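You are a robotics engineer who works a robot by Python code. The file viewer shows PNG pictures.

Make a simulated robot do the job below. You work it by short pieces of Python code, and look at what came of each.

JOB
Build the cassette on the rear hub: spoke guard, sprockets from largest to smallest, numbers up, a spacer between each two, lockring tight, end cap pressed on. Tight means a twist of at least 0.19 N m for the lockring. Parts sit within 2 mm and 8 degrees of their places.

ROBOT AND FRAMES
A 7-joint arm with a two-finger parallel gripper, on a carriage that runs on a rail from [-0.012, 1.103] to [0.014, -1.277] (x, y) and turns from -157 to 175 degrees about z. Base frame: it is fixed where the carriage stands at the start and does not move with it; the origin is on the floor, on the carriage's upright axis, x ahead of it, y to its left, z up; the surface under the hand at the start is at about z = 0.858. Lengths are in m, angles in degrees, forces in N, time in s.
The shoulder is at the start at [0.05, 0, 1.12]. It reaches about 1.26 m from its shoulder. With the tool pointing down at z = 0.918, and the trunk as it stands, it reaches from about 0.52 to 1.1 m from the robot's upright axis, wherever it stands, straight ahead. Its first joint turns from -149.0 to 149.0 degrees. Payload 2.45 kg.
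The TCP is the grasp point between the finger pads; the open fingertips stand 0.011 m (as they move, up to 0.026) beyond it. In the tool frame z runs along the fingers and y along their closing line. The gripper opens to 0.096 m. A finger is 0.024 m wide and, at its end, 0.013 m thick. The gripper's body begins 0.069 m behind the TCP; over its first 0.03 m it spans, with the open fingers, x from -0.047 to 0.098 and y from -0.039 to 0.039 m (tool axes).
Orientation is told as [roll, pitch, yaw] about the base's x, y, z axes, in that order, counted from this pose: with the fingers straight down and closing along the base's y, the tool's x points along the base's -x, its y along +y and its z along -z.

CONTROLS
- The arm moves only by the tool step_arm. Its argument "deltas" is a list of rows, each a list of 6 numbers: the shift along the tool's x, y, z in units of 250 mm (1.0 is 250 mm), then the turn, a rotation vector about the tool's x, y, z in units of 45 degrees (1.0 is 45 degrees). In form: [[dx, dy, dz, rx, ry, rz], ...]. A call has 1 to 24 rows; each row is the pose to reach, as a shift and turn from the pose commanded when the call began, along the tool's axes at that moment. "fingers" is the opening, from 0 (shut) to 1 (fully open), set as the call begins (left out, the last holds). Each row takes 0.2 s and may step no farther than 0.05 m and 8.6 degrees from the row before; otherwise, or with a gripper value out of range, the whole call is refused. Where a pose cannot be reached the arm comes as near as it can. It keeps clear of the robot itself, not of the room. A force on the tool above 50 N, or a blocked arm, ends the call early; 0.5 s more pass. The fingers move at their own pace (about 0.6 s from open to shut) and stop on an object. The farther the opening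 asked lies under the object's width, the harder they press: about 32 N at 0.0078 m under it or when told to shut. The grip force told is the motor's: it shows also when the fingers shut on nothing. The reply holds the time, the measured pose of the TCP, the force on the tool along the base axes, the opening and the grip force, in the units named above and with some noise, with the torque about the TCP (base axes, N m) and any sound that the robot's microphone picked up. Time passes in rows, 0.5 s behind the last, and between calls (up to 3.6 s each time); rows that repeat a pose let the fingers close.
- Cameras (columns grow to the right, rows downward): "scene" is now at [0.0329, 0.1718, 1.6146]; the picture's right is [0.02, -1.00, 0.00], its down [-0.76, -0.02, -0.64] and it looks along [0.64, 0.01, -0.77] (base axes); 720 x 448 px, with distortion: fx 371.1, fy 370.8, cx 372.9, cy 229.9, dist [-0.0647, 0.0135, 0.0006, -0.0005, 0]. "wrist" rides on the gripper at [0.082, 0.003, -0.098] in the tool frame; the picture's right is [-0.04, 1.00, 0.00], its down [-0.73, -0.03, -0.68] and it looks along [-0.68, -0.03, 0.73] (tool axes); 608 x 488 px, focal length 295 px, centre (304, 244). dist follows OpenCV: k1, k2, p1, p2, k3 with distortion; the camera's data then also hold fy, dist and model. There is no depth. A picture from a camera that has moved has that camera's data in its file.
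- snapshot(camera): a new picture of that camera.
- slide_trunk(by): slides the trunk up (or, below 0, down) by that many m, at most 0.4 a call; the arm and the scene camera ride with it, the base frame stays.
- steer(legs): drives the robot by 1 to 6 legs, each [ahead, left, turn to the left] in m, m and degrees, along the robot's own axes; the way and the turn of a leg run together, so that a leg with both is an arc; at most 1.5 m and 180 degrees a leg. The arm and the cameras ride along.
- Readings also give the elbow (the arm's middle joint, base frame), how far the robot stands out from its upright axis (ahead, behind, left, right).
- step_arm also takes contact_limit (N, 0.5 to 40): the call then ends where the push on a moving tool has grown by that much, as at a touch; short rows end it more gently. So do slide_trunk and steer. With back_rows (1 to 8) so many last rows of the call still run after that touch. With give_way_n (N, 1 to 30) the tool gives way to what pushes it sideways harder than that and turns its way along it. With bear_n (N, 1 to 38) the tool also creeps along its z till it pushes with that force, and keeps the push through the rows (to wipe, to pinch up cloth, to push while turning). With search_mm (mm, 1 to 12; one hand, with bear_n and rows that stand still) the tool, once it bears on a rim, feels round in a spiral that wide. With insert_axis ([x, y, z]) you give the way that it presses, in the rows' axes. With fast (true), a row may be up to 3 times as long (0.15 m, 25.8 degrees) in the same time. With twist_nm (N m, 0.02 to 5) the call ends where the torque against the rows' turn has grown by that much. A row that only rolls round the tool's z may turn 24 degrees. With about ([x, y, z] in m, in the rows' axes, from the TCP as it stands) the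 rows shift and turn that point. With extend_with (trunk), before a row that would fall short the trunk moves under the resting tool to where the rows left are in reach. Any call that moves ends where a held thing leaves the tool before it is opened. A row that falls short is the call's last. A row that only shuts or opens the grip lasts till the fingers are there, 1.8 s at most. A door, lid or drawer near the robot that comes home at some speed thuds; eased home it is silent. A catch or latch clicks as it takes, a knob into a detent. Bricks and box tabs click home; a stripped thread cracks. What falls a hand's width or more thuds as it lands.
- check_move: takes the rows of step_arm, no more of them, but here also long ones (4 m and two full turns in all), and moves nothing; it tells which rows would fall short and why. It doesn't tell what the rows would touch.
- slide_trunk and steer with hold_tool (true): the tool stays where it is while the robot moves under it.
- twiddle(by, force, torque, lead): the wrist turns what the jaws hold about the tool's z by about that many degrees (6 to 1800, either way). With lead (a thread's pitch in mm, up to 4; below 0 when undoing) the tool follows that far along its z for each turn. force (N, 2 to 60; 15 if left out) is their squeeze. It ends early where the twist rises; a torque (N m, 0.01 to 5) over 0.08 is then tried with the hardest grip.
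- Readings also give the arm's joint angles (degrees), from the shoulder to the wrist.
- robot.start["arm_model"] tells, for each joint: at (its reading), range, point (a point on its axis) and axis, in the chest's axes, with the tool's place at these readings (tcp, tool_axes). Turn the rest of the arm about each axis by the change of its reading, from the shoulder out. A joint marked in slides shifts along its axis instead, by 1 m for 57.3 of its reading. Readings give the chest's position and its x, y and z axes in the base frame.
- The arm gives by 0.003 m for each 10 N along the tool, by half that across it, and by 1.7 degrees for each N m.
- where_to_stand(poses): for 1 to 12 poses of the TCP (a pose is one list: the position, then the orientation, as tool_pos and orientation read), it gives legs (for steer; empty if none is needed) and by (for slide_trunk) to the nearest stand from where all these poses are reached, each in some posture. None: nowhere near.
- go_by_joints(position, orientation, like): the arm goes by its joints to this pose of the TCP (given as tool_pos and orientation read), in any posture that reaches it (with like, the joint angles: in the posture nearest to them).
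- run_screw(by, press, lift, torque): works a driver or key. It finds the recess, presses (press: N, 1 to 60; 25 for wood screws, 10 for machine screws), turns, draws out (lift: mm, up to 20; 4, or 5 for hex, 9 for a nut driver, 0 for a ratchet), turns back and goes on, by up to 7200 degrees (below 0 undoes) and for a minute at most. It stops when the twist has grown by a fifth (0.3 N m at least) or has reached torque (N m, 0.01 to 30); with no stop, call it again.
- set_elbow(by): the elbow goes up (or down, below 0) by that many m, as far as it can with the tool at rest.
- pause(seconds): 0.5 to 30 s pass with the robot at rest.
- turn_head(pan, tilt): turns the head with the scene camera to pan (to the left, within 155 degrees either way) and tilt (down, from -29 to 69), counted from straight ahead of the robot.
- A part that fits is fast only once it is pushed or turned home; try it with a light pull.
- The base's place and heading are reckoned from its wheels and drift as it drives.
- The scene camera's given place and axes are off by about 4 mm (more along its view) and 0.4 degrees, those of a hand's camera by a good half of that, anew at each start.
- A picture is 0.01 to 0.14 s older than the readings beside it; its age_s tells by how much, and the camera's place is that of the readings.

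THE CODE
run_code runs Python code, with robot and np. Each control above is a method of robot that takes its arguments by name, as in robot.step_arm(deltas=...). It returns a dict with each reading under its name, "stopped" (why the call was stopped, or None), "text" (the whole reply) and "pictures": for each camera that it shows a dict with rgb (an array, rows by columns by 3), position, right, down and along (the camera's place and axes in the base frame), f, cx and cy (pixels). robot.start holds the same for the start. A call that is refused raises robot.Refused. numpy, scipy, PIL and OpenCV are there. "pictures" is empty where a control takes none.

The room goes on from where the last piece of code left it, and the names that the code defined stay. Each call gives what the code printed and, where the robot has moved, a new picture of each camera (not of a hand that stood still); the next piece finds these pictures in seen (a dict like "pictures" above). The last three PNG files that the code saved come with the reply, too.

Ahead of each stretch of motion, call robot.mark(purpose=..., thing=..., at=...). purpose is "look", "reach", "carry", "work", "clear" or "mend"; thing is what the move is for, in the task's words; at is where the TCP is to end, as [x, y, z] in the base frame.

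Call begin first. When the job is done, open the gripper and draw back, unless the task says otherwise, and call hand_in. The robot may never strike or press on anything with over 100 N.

Request:
begin()

```text
The code runs in /workdir/runs/start0.
clock: 0.0
tool_pos: [0.9097, -0.0657, 1.2398]
orientation: [-0.1, 0.0, 0.0]
wrist_force: [0.1, -0.1, -0.7]
moment: [0.01, -0.01, -0.04]
opening: 0.0957
grip_force: 0.0
joint angles: [4.4, 111.3, 11.9, 14.8, 0.0, -111.3, -4.4]
elbow: [0.8201, -0.057, 1.42]
trunk travel left (down, up): [-0.625, 0.085]
robot x, y, heading: [-0.0008, 0.0005, 0.1]
stands out: [0.958, 0.267, 1.314, 1.489]
chest position: [0.0006, 0.0005, 1.1196]
chest axes: [[1.0, 0.0, 0.0], [0.0, 1.0, 0.0], [0.0, 0.0, 1.0]]
head pan, tilt: [1.3, 49.9]
at 0 s; pictures: scene, wrist
```

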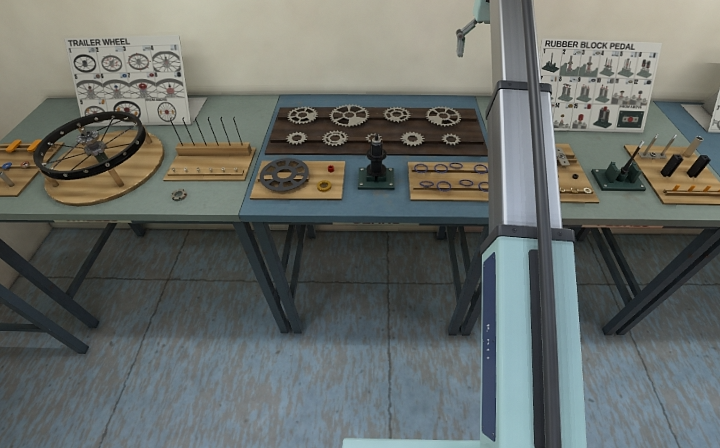

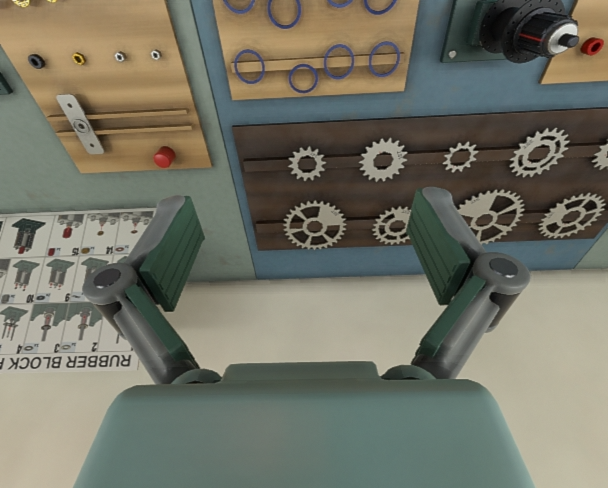

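```python
from PIL import Image
import cv2, os
st=robot.start
print({k:v for k,v in st.items() if k not in('pictures','text')})
for n,p in st['pictures'].items():
    print(n,{k:v for k,v in p.items() if k!='rgb'})
def crop(p,box,s,name):
    im=Image.fromarray(p['rgb']).crop(box)
    im=im.resize((int(im.width*s),int(im.height*s)),Image.LANCZOS); im.save(name)
crop(st['pictures']['scene'],(240,90,510,220),5,'a.png')
crop(st['pictures']['wrist'],(200,0,608,270),3.4,'b.png')
```

```text
{'stopped': None, 'clock': 0.0, 'tool_pos': [0.9097, -0.0657, 1.2398], 'orientation': [-0.1, 0.0, 0.0], 'wrist_force': [0.1, -0.1, -0.7], 'moment': [0.01, -0.01, -0.04], 'opening': 0.0957, 'grip_force': 0.0, 'joint angles': [4.4, 111.3, 11.9, 14.8, 0.0, -111.3, -4.4], 'elbow': [0.8201, -0.057, 1.42], 'trunk travel left (down, up)': [-0.625, 0.085], 'robot x, y, heading': [-0.0008, 0.0005, 0.1], 'stands out': [0.958, 0.267, 1.314, 1.489], 'chest position': [0.0006, 0.0005, 1.1196], 'chest axes': [[1.0, 0.0, 0.0], [0.0, 1.0, 0.0], [0.0, 0.0, 1.0]], 'head pan, tilt': [1.3, 49.9], 'arm_model': {'at': [4.39, 111.29, 11.92, 14.82, -0.01, -111.29, -4.41], 'range': [[-147.0, 147.0], [38.0, 138.0], [0.0, 17.0], [0.0, 17.0], [-164.0, 164.0], [-115.0, 115.0], [-172.0, 172.0]], 'point': [[0.05, 0.0, -0.13], [0.05, 0.0, 0.0], [0.5592, -0.0391, 0.199], [0.818, -0.0589, 0.3002], [0.818, -0.0589, 0.3002], [0.9109, -0.0661, 0.3365], [0.9109, -0.0661, 0.2715]], 'axis': [[0.0, 0.0, -1.0], [-0.0765, -0.9971, 0.0], [0.929, -0.0713, 0.3631], [0.929, -0.0713, 0.3631], [0.929, -0.0713, 0.3631], [-0.0766, -0.9971, 0.0002], [0.0, -0.0002, -1.0]], 'slides': [False, False, True, True, False, False, False], 'tcp': [0.9109, -0.0661, 0.1199], 'tool_axes': [[-1.0, -0.0004, 0.0], [-0.0004, 1.0, -0.0002], [0.0, -0.0002, -1.0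]]}}
scene {'position': array([0.0329, 0.1718, 1.6146]), 'right': array([ 0.023 , -0.9997,  0.    ]), 'down': array([-0.7648, -0.0176, -0.644 ]), 'along': array([ 0.6438,  0.0148, -0.765 ]), 'f': 371.1, 'cx': 372.9, 'cy': 229.9, 'fy': 370.8, 'dist': array([-0.0647,  0.0135,  0.0006, -0.0005,  0.    ]), 'model': 'radial', 'age_s': 0.13}
wrist {'position': array([ 0.8287, -0.0633,  1.3386]), 'right': array([4.050e-02, 9.992e-01, 6.000e-04]), 'down': array([ 0.7348, -0.0302,  0.6776]), 'along': array([ 0.6771, -0.027 , -0.7354]), 'f': 294.9, 'cx': 304.0, 'cy': 244.0, 'age_s': 0.118}
at 0 s; pictures: a.png, b.png
```

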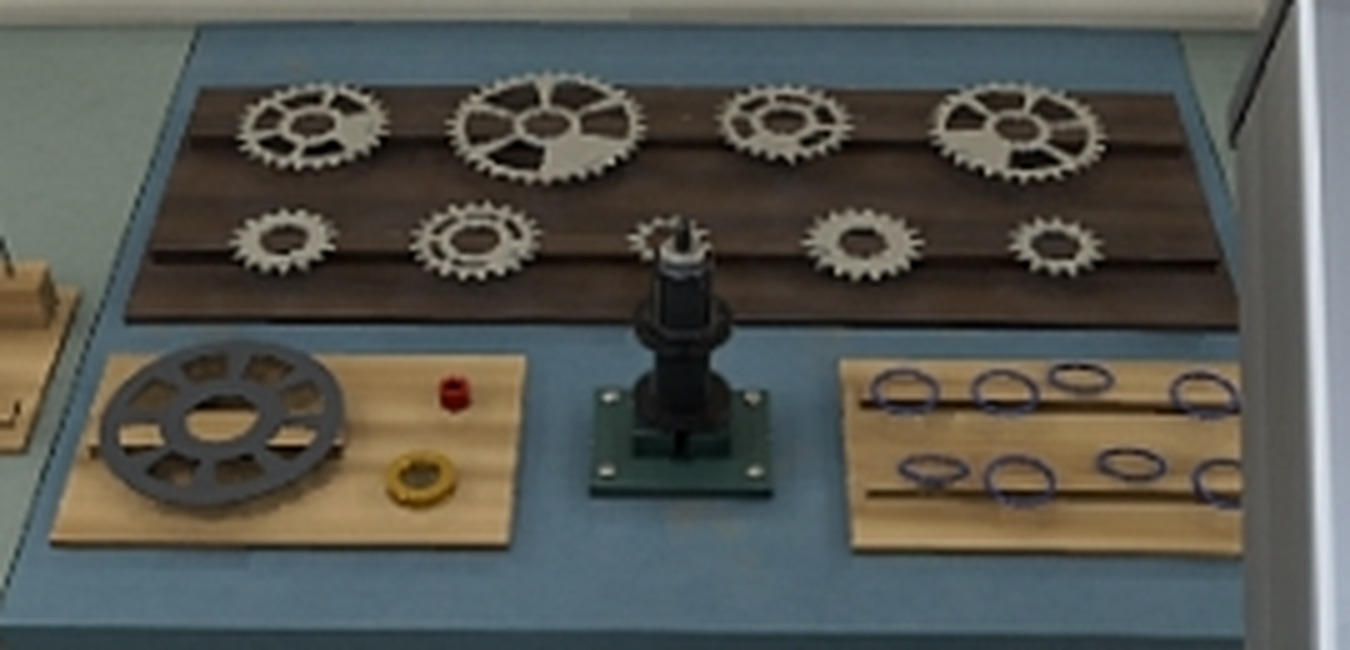

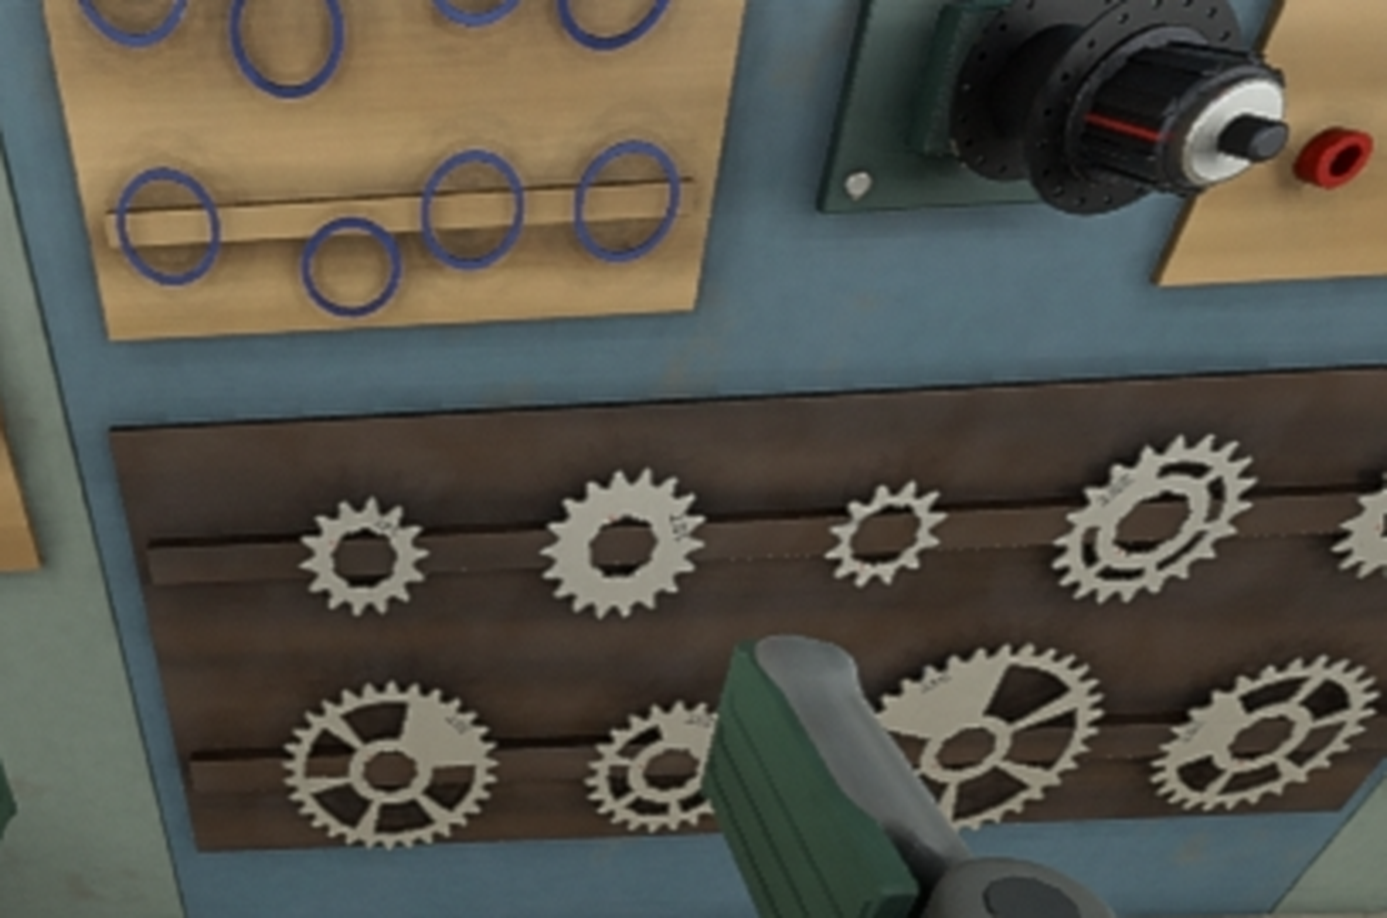

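```python
from scipy.spatial.transform import Rotation as Rot
from scipy.optimize import least_squares
np.set_printoptions(precision=4,suppress=True,linewidth=160)
def camR(p): return np.array([p['right'],p['down'],p['along']],float)
def ray(p,uv):
    uv=np.atleast_2d(np.array(uv,float))
    K=np.array([[p['f'],0,p['cx']],[0,p.get('fy',p['f']),p['cy']],[0,0,1]])
    if 'dist' in p: xy=cv2.undistortPoints(uv.reshape(-1,1,2),K,np.array(p['dist'])).reshape(-1,2)
    else: xy=(uv-[p['cx'],p['cy']])/p['f']
    d=np.c_[xy,np.ones(len(xy))]@camR(p)
    return d/np.linalg.norm(d,axis=1,keepdims=True)
def onz(p,uv,z):
    d=ray(p,uv); o=np.array(p['position']); t=(z-o[2])/d[:,2]
    return np.squeeze(o+d*t[:,None])
def proj(p,X):
    X=np.atleast_2d(X); c=(X-np.array(p['position']))@camR(p).T
    x=c[:,0]/c[:,2]; y=c[:,1]/c[:,2]
    if 'dist' in p:
        k1,k2,p1,p2,k3=p['dist']; r2=x*x+y*y; s=1+k1*r2+k2*r2**2+k3*r2**3
        x,y=x*s+2*p1*x*y+p2*(r2+2*x*x), y*s+p1*(r2+2*y*y)+2*p2*x*y
    return np.squeeze(np.c_[x*p['f']+p['cx'],y*p.get('fy',p['f'])+p['cy']])
def tri(ps,uvs):
    A=np.zeros((3,3));b=np.zeros(3);L=[]
    for p,uv in zip(ps,uvs):
        d=ray(p,uv)[0];M=np.eye(3)-np.outer(d,d);A+=M;b+=M@np.array(p['position']);L.append((M,np.array(p['position'])))
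    X=np.linalg.solve(A,b); return X,[round(float(np.linalg.norm(M@(X-o))),4) for M,o in L]
def ortho(p,c,half,z,res,interp=cv2.INTER_CUBIC):
    # top view: up = +x, left = +y
    hx,hy=(half,half) if np.isscalar(half) else half
    xs=c[0]+hx-np.arange(int(round(2*hx/res))+1)*res; ys=c[1]+hy-np.arange(int(round(2*hy/res))+1)*res
    X,Y=np.meshgrid(xs,ys,indexing='ij')
    uv=proj(p,np.c_[X.ravel(),Y.ravel(),np.full(X.size,z)]).reshape(*X.shape,2).astype(np.float32)
    return cv2.remap(p['rgb'],uv[...,0],uv[...,1],interp)
def snapavg(cam,n=6):
    ps=[robot.snapshot(camera=cam)['pictures'][cam] for _ in range(n)]
    p=dict(ps[-1]); p['rgb']=np.clip(np.mean([q['rgb'].astype(float) for q in ps],0)+.5,0,255).astype(np.uint8)
    for k in('position','right','down','along'): p[k]=np.mean([q[k] for q in ps],0)
    return p,ps
r=robot.snapshot(camera='wrist'); print(r.keys(), r['text'])
S0,ps=snapavg('scene'); W0,pw=snapavg('wrist')
print([q['position'] for q in pw])
def sc(u,v): return (240+u/5-.5,90+v/5-.5)
def wr(u,v): return (200+u/3.4-.5,v/3.4-.5)
for n,a,b in [('s13',(1056,245),(364,556)),('s18',(863,243),(623,545)),('s21',(476,240),(1155,520)),('s32',(1018,130),(390,767)),('s24',(785,121),(672,768)),('s36',(547,126),(970,748)),('s28',(312,124),(1265,735)),('axle',(683,221),(1270,140)),('cap',(455,385),(1345,158)),('sp',(905,390),(627,200)),('sp',(1080,377),(351,266)),('boardcorner',(839,359),(696,310)),('boardcorner',(527,356),(1158,285)),('bolt',(753,398),(858,183))]:
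    print(n,*tri([S0,W0],[sc(*a),wr(*b)]))
Image.fromarray(ortho(W0,(0.93,0.15),(0.25,0.42),0.875,0.0006)).save('a.png')
Image.fromarray(ortho(S0,(0.93,0.15),(0.25,0.42),0.875,0.0006)).save('b.png')
```

```text
dict_keys(['stopped', 'text', 'taken', 'pictures']) taken
[array([ 0.8287, -0.0633,  1.3386]), array([ 0.8287, -0.0633,  1.3386]), array([ 0.8287, -0.0633,  1.3386]), array([ 0.8287, -0.0633,  1.3386]), array([ 0.8287, -0.0633,  1.3386]), array([ 0.8287, -0.0633,  1.3386])]
s13 [ 1.0749 -0.0677  0.8624] [0.0009, 0.0009]
s18 [1.0736 0.0638 0.8625] [0.0003, 0.0003]
s21 [1.0684 0.325  0.8656] [0.0015, 0.0015]
s32 [ 1.2171 -0.0568  0.8601] [0.0007, 0.0007]
s24 [1.222  0.1138 0.8621] [0.0009, 0.0009]
s36 [1.2108 0.287  0.864 ] [0.0023, 0.0023]
s28 [1.2078 0.457  0.8652] [0.0015, 0.0015]
axle [0.885  0.1828 1.0115] [0.0002, 0.0002]
cap [0.9168 0.3239 0.8666] [0.0012, 0.0012]
sp [0.9211 0.0445 0.8632] [0.0003, 0.0003]
sp [ 0.9419 -0.0683  0.8588] [0.0012, 0.0012]
boardcorner [0.9672 0.0836 0.8497] [0.0007, 0.0007]
boardcorner [0.9644 0.2838 0.8512] [0.0013, 0.0013]
bolt [0.9199 0.1391 0.8562] [0.0005, 0.0005]
at 0 s; pictures: a.png, b.png
```

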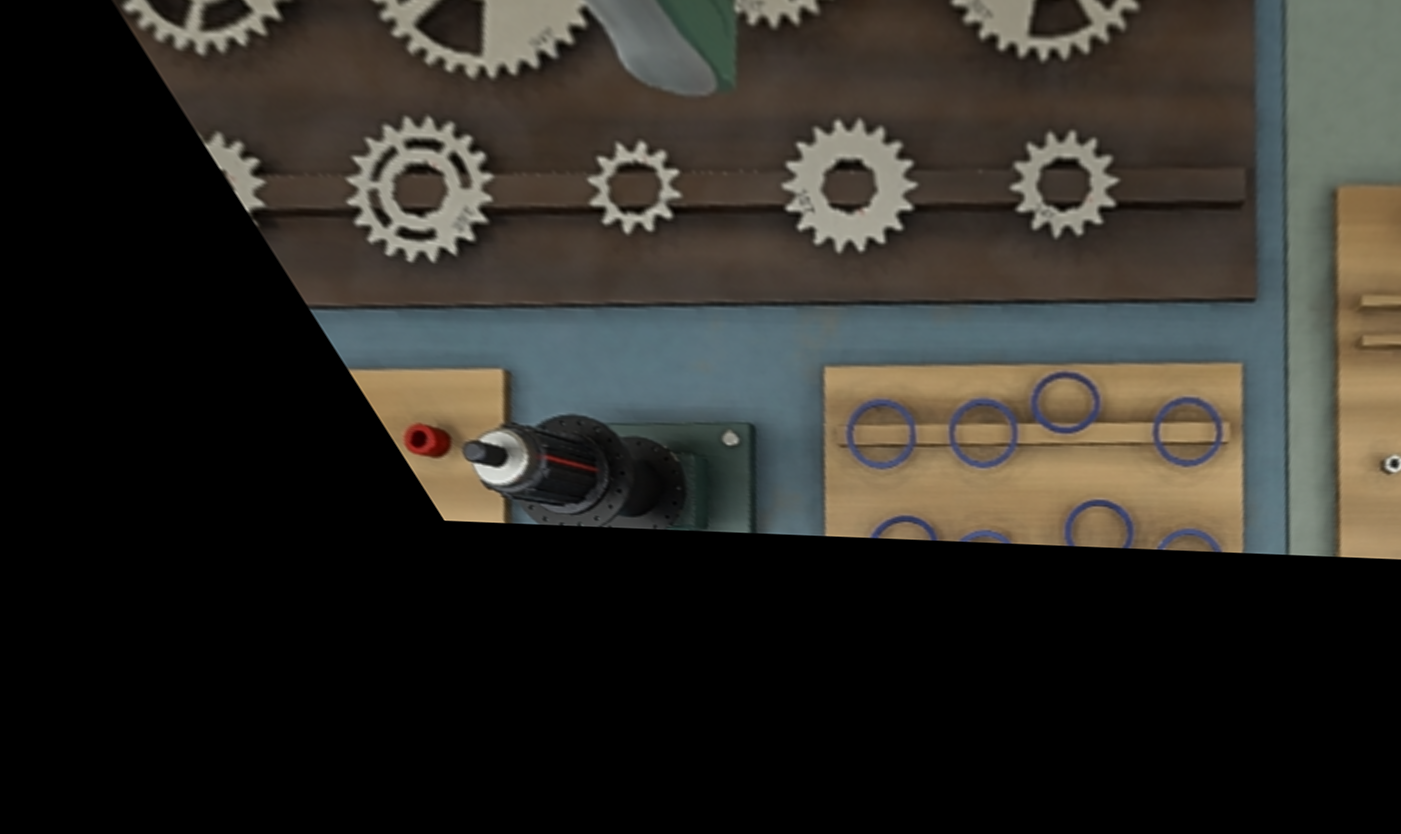

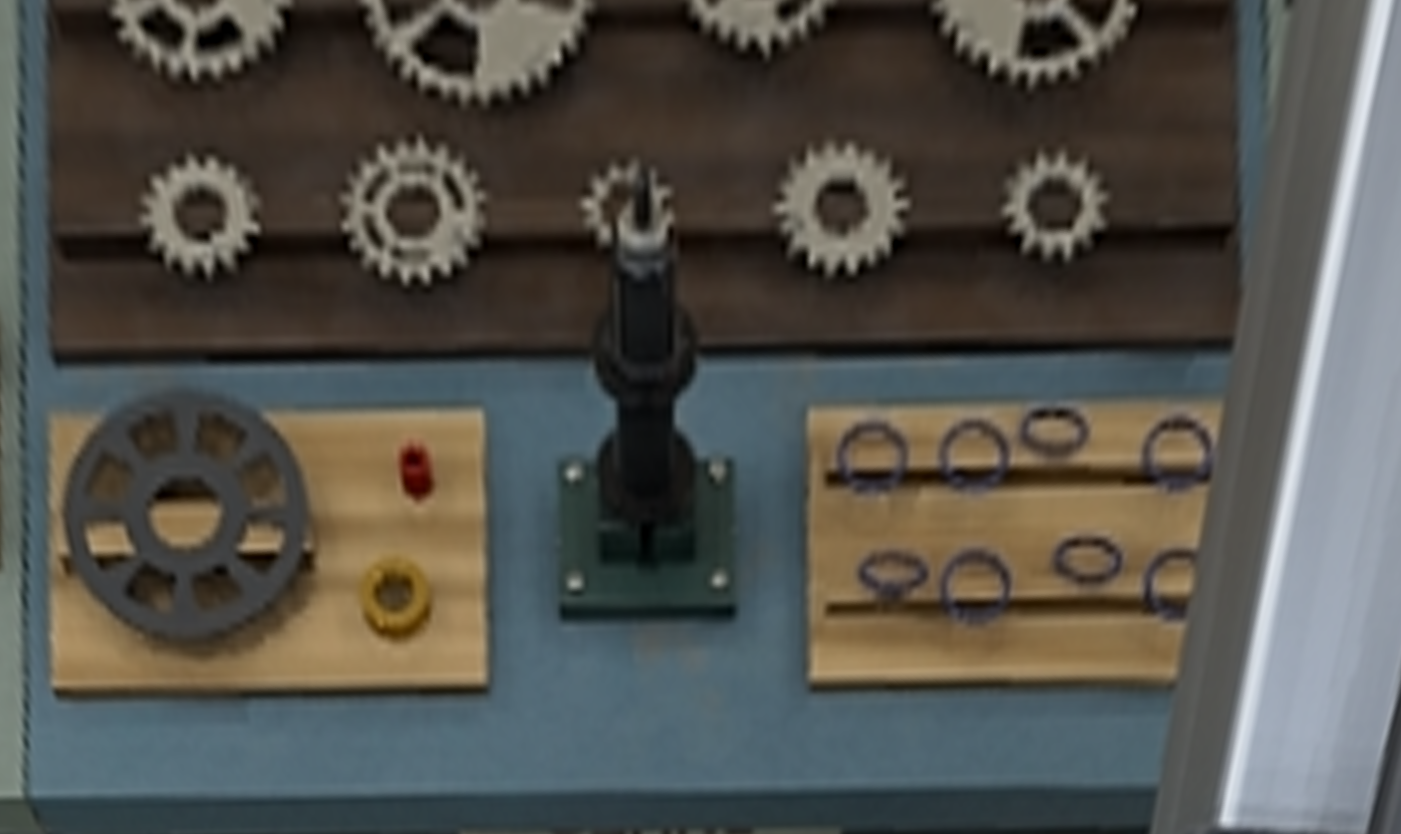

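```python
Image.fromarray(ortho(W0,(1.15,0.2),(0.16,0.36),0.863,0.0005)).save('a.png')
Image.fromarray(ortho(S0,(1.05,0.2),(0.27,0.36),0.863,0.0005)).save('b.png')
crop(W0,(420,0,608,100),7,'c.png')
```

```text
at 0 s; pictures: a.png, b.png, c.png
```

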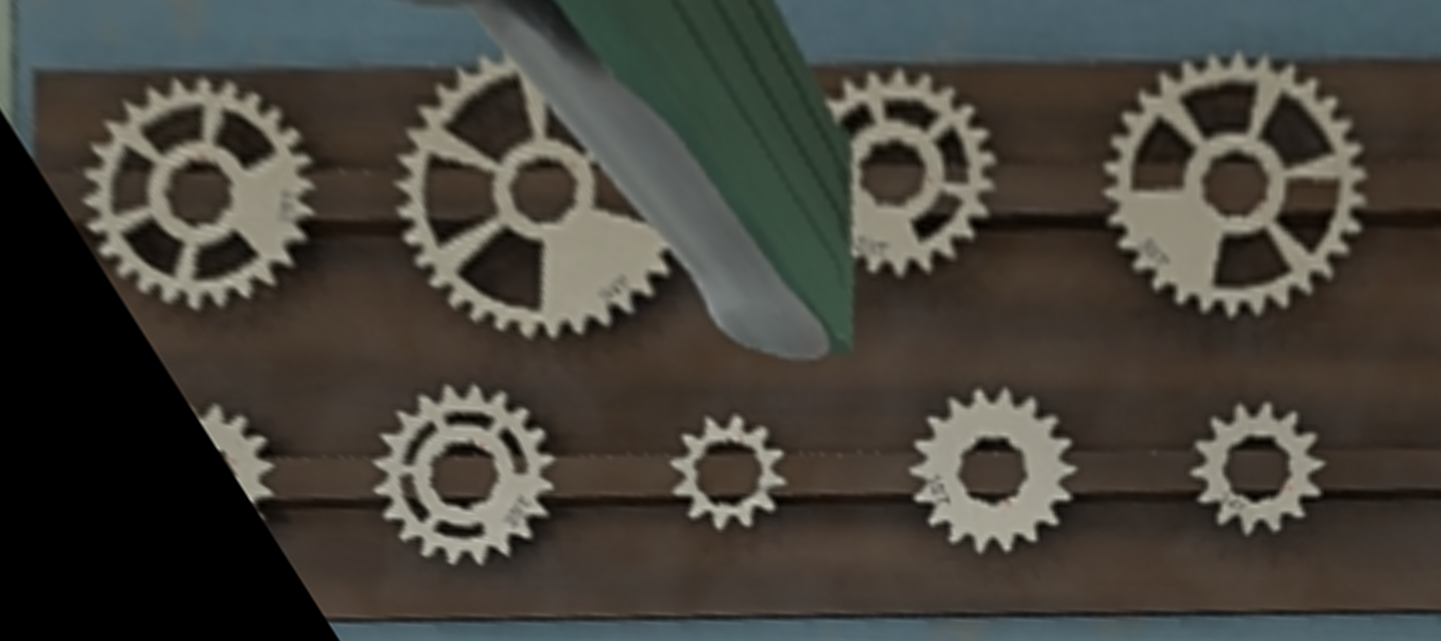

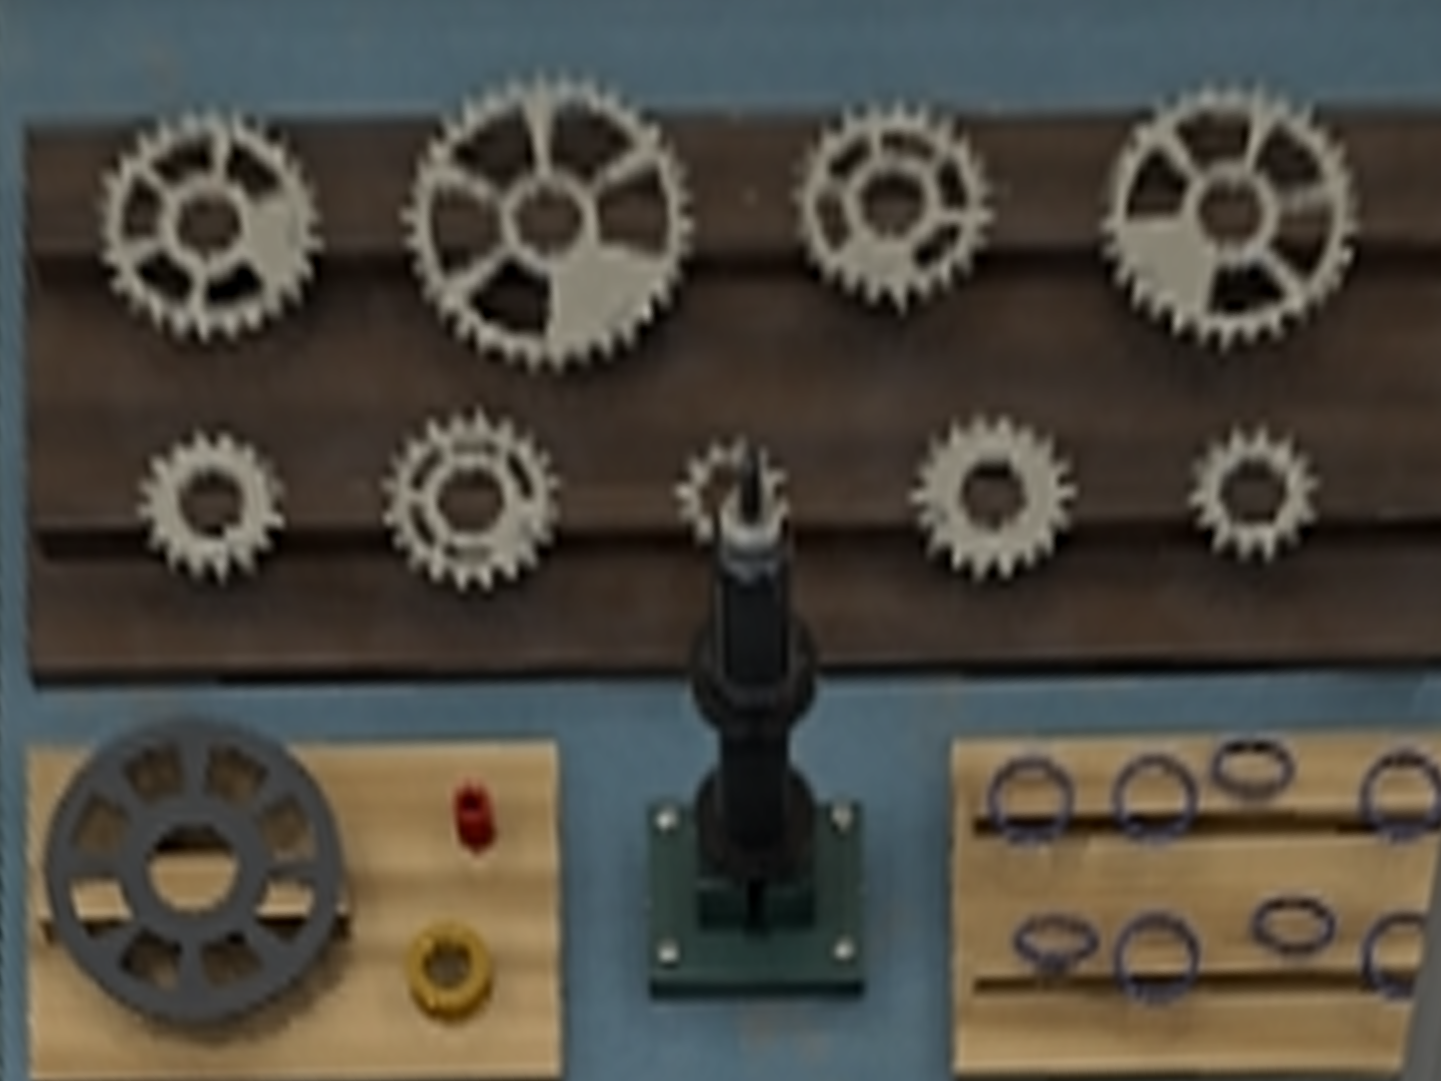

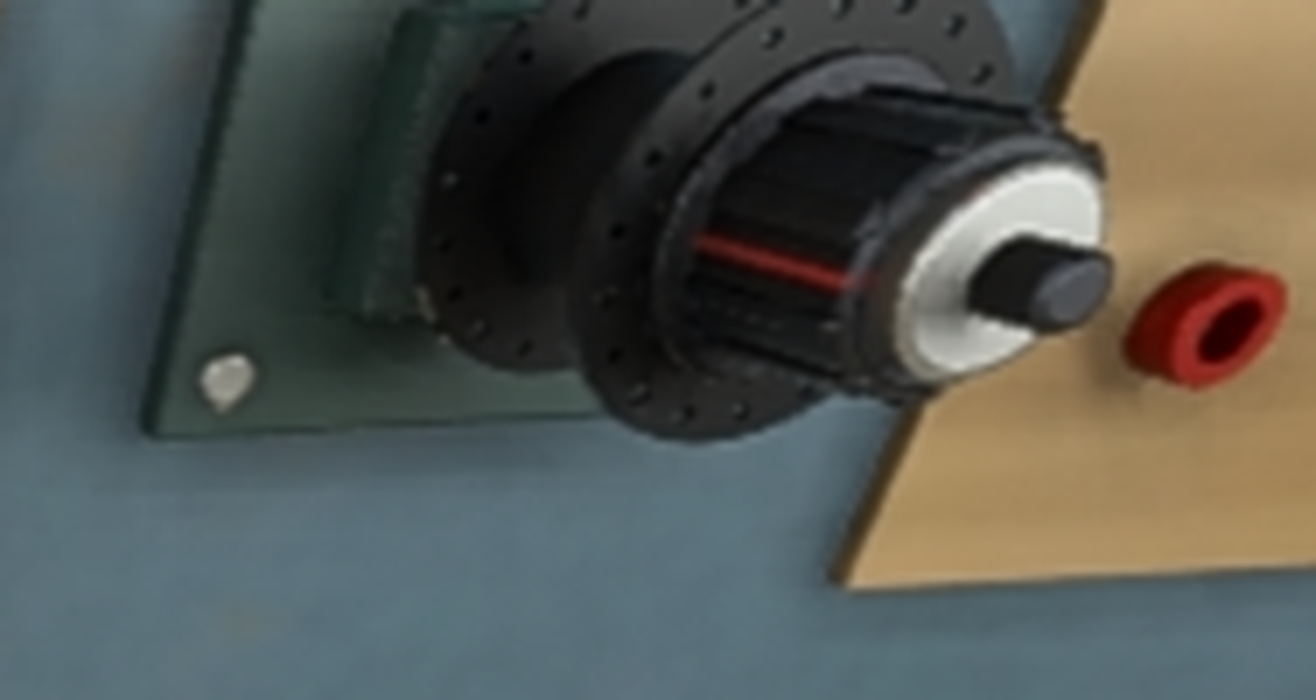

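```python
crop(W0,(70,175,250,400),5,'a.png'); crop(W0,(380,170,560,395),5,'b.png')
crop(S0,(440,0,540,70),10,'c.png')
am=st['arm_model']
def fk(q,chest=None,axes=None):
    T=np.eye(4)
    for i in range(7):
        d=q[i]-am['at'][i]; a=np.array(am['axis'][i]); a/=np.linalg.norm(a); p=np.array(am['point'][i]); M=np.eye(4)
        if am['slides'][i]: M[:3,3]=a*d/57.3
        else:
            R=Rot.from_rotvec(a*np.radians(d)).as_matrix(); M[:3,:3]=R; M[:3,3]=p-R@p
        T=T@M
    pos=T[:3,:3]@np.array(am['tcp'])+T[:3,3]; R=T[:3,:3]@np.array(am['tool_axes']).T
    return pos,R
for q in ([0,90,17,17,0,-90,0],[0,90,17,17,0,-60,0],[0,90,0,0,0,-90,0],[0,90,17,17,20,-90,0],[0,90,17,17,0,-90,30]):
    p,R=fk(q); print(q,p,R.T)
for pose in ([1.21,0.287,0.885,0,0,0],[1.21,0.287,0.885,0,-35,0],[1.09,0.287,0.885,0,0,0]):
    print(robot.where_to_stand(poses=[pose])['text'])
```

```text
[0, 90, 17, 17, 0, -90, 0] [ 1.1034  0.     -0.2166] [[-1.     -0.0001 -0.    ]
 [-0.0001  1.     -0.    ]
 [ 0.     -0.     -1.    ]]
[0, 90, 17, 17, 0, -60, 0] [ 1.2117  0.     -0.1875] [[-0.866  -0.0002 -0.5   ]
 [-0.0001  1.     -0.0001]
 [ 0.5    -0.     -0.866 ]]
[0, 90, 0, 0, 0, -90, 0] [ 0.51    0.     -0.2166] [[-1.     -0.0001 -0.    ]
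 [-0.0001  1.     -0.    ]
 [ 0.     -0.     -1.    ]]
[0, 90, 17, 17, 20, -90, 0] [ 1.1034  0.0741 -0.2035] [[-1.     -0.0001 -0.0001]
 [-0.0001  0.9397  0.342 ]
 [ 0.      0.342  -0.9397]]
[0, 90, 17, 17, 0, -90, 30] [ 1.1034  0.     -0.2166] [[-0.8661  0.4999 -0.    ]
 [ 0.4999  0.8661 -0.    ]
 [ 0.     -0.     -1.    ]]
legs: None
by: None
legs: None
by: None
legs: None
by: None
at 0 s; pictures: scene, wrist, a.png, b.png, c.png
```

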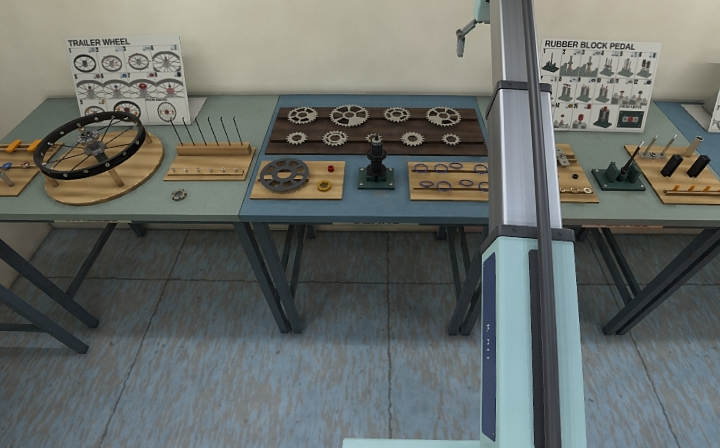

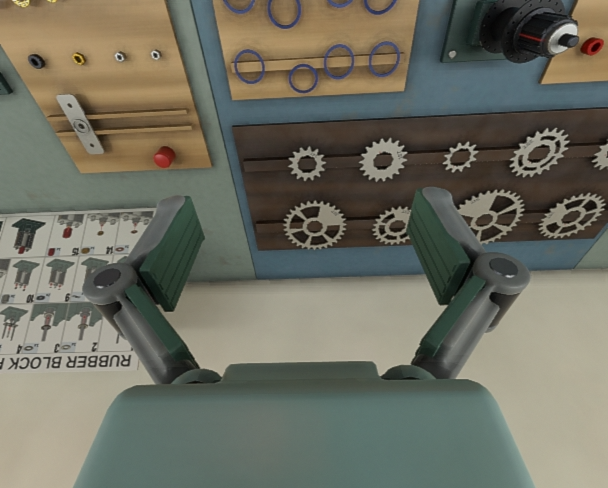

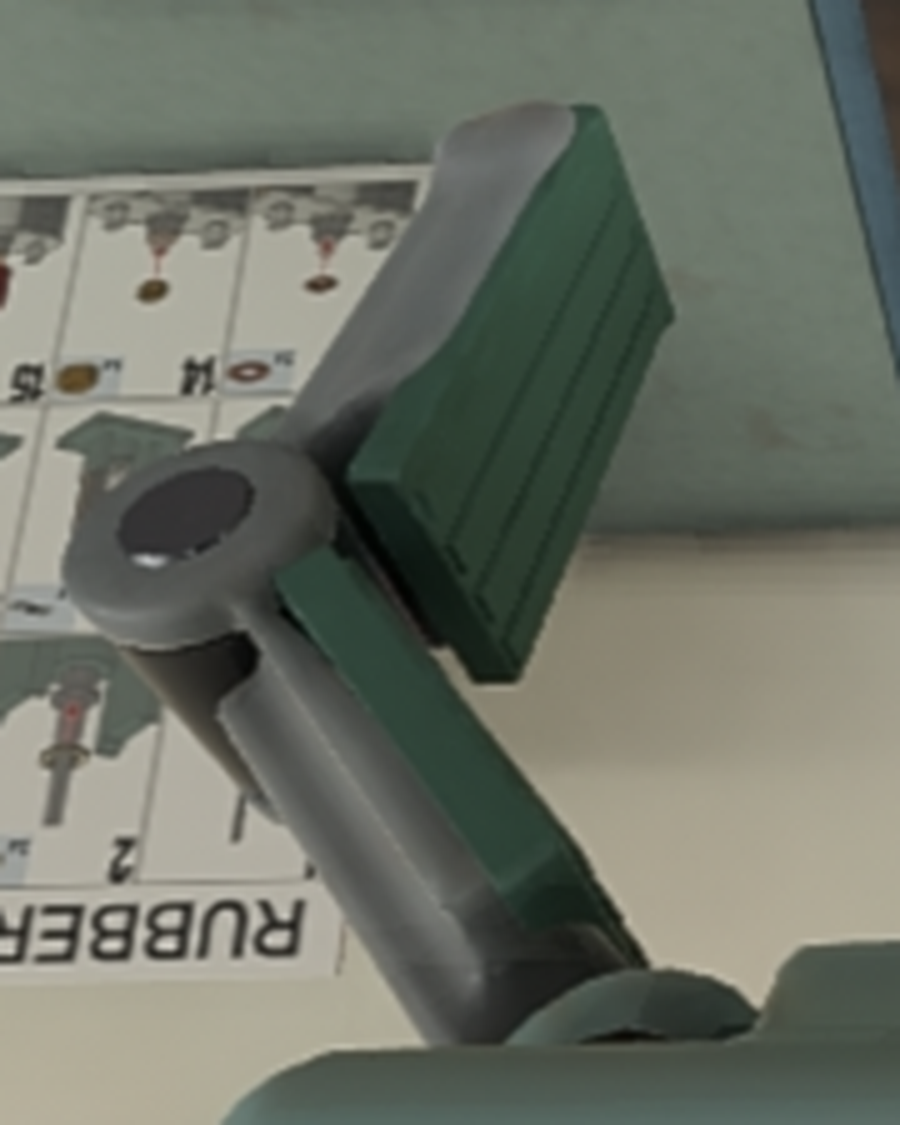

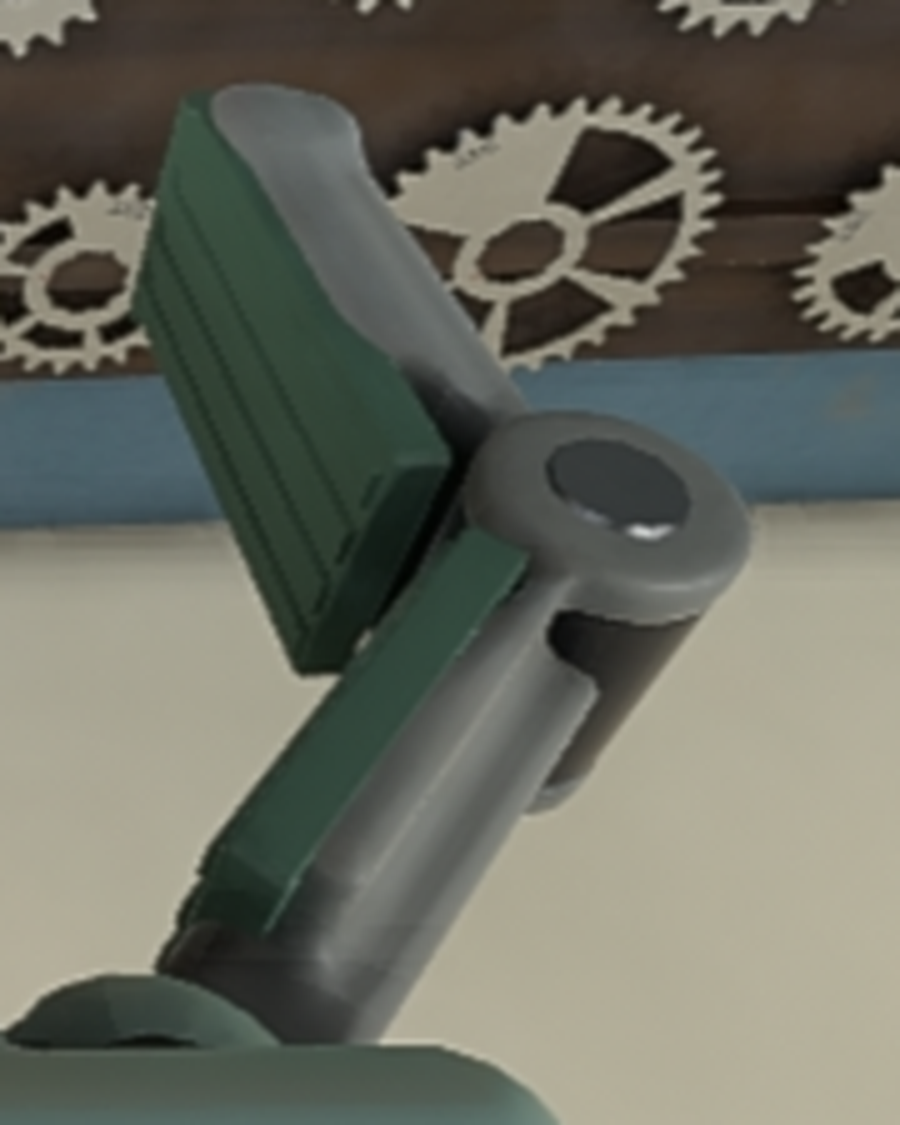

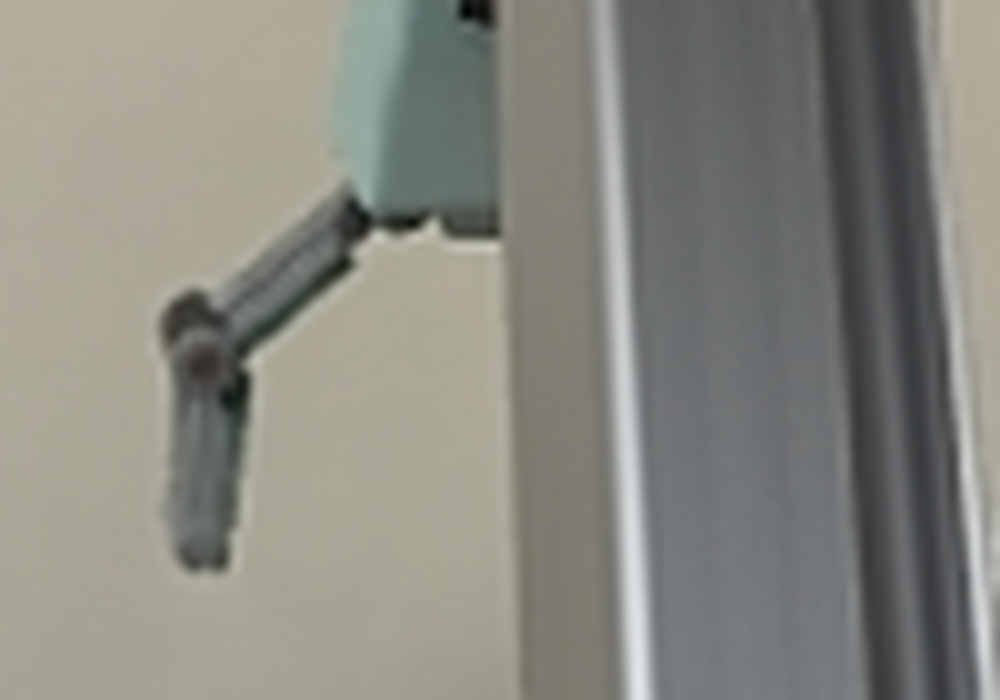

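```python
R0=np.diag([-1.,1,-1])
def Rof(o): return Rot.from_euler('xyz',o,degrees=True).as_matrix()@R0
def oof(R): return Rot.from_matrix(R@R0.T).as_euler('xyz',degrees=True)
Rt=Rof(st['orientation']); pt=np.array(st['tool_pos'])
camT={'position':Rt.T@(W0['position']-pt),'right':Rt.T@W0['right'],'down':Rt.T@W0['down'],'along':Rt.T@W0['along'],'f':W0['f'],'cx':304,'cy':244}
print(camT)
def ony(p,uv,y):
    d=ray(p,uv)[0]; o=p['position']; return o+d*(y-o[1])/d[1]
for uv in [(600,108),(676,320),(395,482),(520,680)]:
    print(ony(camT,(70+uv[0]/5-.5,175+uv[1]/5-.5),-0.048))
for uv in [(188,95),(132,303),(398,465),(298,672)]:
    print(ony(camT,(380+uv[0]/5-.5,170+uv[1]/5-.5),0.048))
for pose in ([1.07,0.287,0.885,0,0,0],[1.05,0.287,0.885,0,0,0],[1.21,0.287,0.885,0,-45,0],[1.21,0.287,0.885,0,45,0],[1.21,0.287,0.885,0,-60,0]):
    print(pose,robot.where_to_stand(poses=[pose])['text'])
def rowto(p,R,p0=pt,Rc=Rt):
    return list(Rc.T@(np.array(p)-p0)/0.25)+list(Rot.from_matrix(Rc.T@R).as_rotvec()/np.radians(45))
for p,o in [([1.09,0,0.885],[0,0,0]),([1.21,0,0.885],[0,-35,0]),([1.21,0,0.885],[0,35,160]),([1.21,0,0.885],[0,-28,0])]:
    print(p,o,robot.check_move(deltas=[rowto(p,Rof(o))])['text'])
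```

```text
{'position': array([ 0.081 ,  0.0022, -0.0988]), 'right': array([-0.0405,  0.9992, -0.0023]), 'down': array([-0.7348, -0.0314, -0.6775]), 'along': array([-0.6771, -0.0257,  0.7354]), 'f': 294.9, 'cx': 304, 'cy': 244}
[ 0.0144 -0.048   0.0052]
[-0.0093 -0.048   0.0052]
[ 0.0156 -0.048  -0.0378]
[-0.0062 -0.048  -0.0371]
[0.0112 0.048  0.0098]
[-0.0126  0.048   0.0105]
[ 0.0125  0.048  -0.0352]
[-0.0099  0.048  -0.0346]
[1.07, 0.287, 0.885, 0, 0, 0] legs: None
by: None
[1.05, 0.287, 0.885, 0, 0, 0] legs: None
by: None
[1.21, 0.287, 0.885, 0, -45, 0] legs: None
by: None
[1.21, 0.287, 0.885, 0, 45, 0] legs: None
by: None
[1.21, 0.287, 0.885, 0, -60, 0] legs: [[-0.0016, 0.15, 0.0]]
by: -0.1
[1.09, 0, 0.885] [0, 0, 0] every row is in reach
[1.21, 0, 0.885] [0, -35, 0] every row is in reach
[1.21, 0, 0.885] [0, 35, 160] every row is in reach
[1.21, 0, 0.885] [0, -28, 0] would fall short: row 1 (row 1: joint 3, 4 at its end (1 is at the shoulder); short by 0.013 m and 0.0 degrees; no clear posture reaches the last pose from here; with extend_with the robot looks for a place from which the rows are in reach)
at 0 s; pictures: scene, wrist
```

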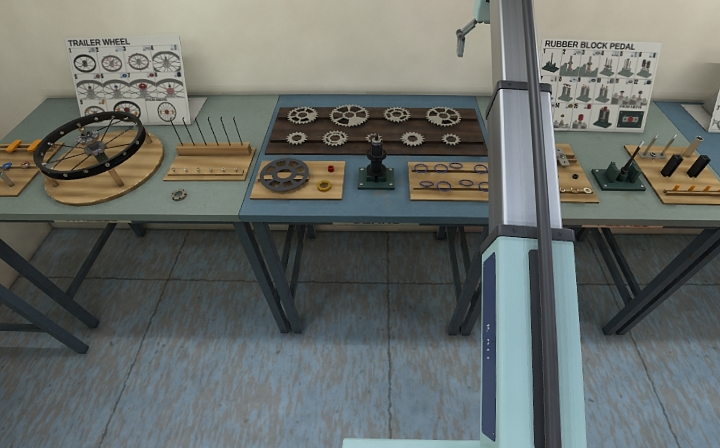

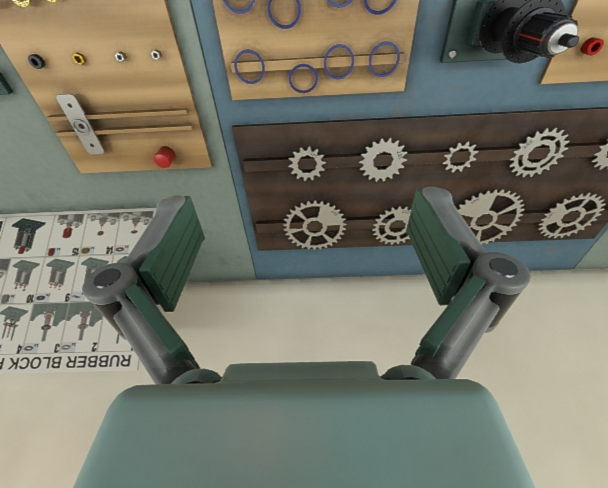

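```python
LOG=[]
def show(r):
    print({k:r.get(k) for k in('stopped','clock','tool_pos','orientation','wrist_force','moment','opening','grip_force','joint angles','robot x, y, heading','chest position') if k in r})
    extra=[k for k in r if k not in st and k not in('text','pictures')]
    if extra: print({k:r[k] for k in extra})
robot.mark(purpose='reach',thing='spoke guard',at=[0.865,0.46,0.89])
r=robot.steer(legs=[[-0.003,0.287,0]]); print(r['text']); last=r
S1,_=snapavg('scene'); W1,_=snapavg('wrist')
Image.fromarray(ortho(W1,(1.08,0.26),(0.23,0.33),0.863,0.00045)).save('a.png')
crop(W1,(170,0,560,130),3.7,'b.png')
crop(S1,(330,100,600,230),5,'c.png')
```

```text
clock: 2.2
tool_pos: [0.9063, 0.2139, 1.2402]
orientation: [-0.1, 0.0, 0.0]
wrist_force: [-0.5, -0.8, -0.7]
moment: [-0.02, -0.02, 0.01]
opening: 0.0957
grip_force: 0.1
joint angles: [4.4, 111.3, 11.9, 14.8, 0.0, -111.3, -4.4]
elbow: [0.812, 0.2204, 1.4204]
trunk travel left (down, up): [-0.625, 0.085]
robot x, y, heading: [-0.0021, 0.2772, -0.0]
stands out: [0.958, 0.267, 1.033, 1.769]
chest position: [-0.003, 0.2808, 1.1208]
chest axes: [[1.0, -0.0006, -0.0001], [0.0006, 1.0, -0.0001], [0.0001, 0.0001, 1.0]]
head pan, tilt: [1.3, 49.9]
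at 2 s; pictures: scene, wrist, a.png, b.png, c.png
```

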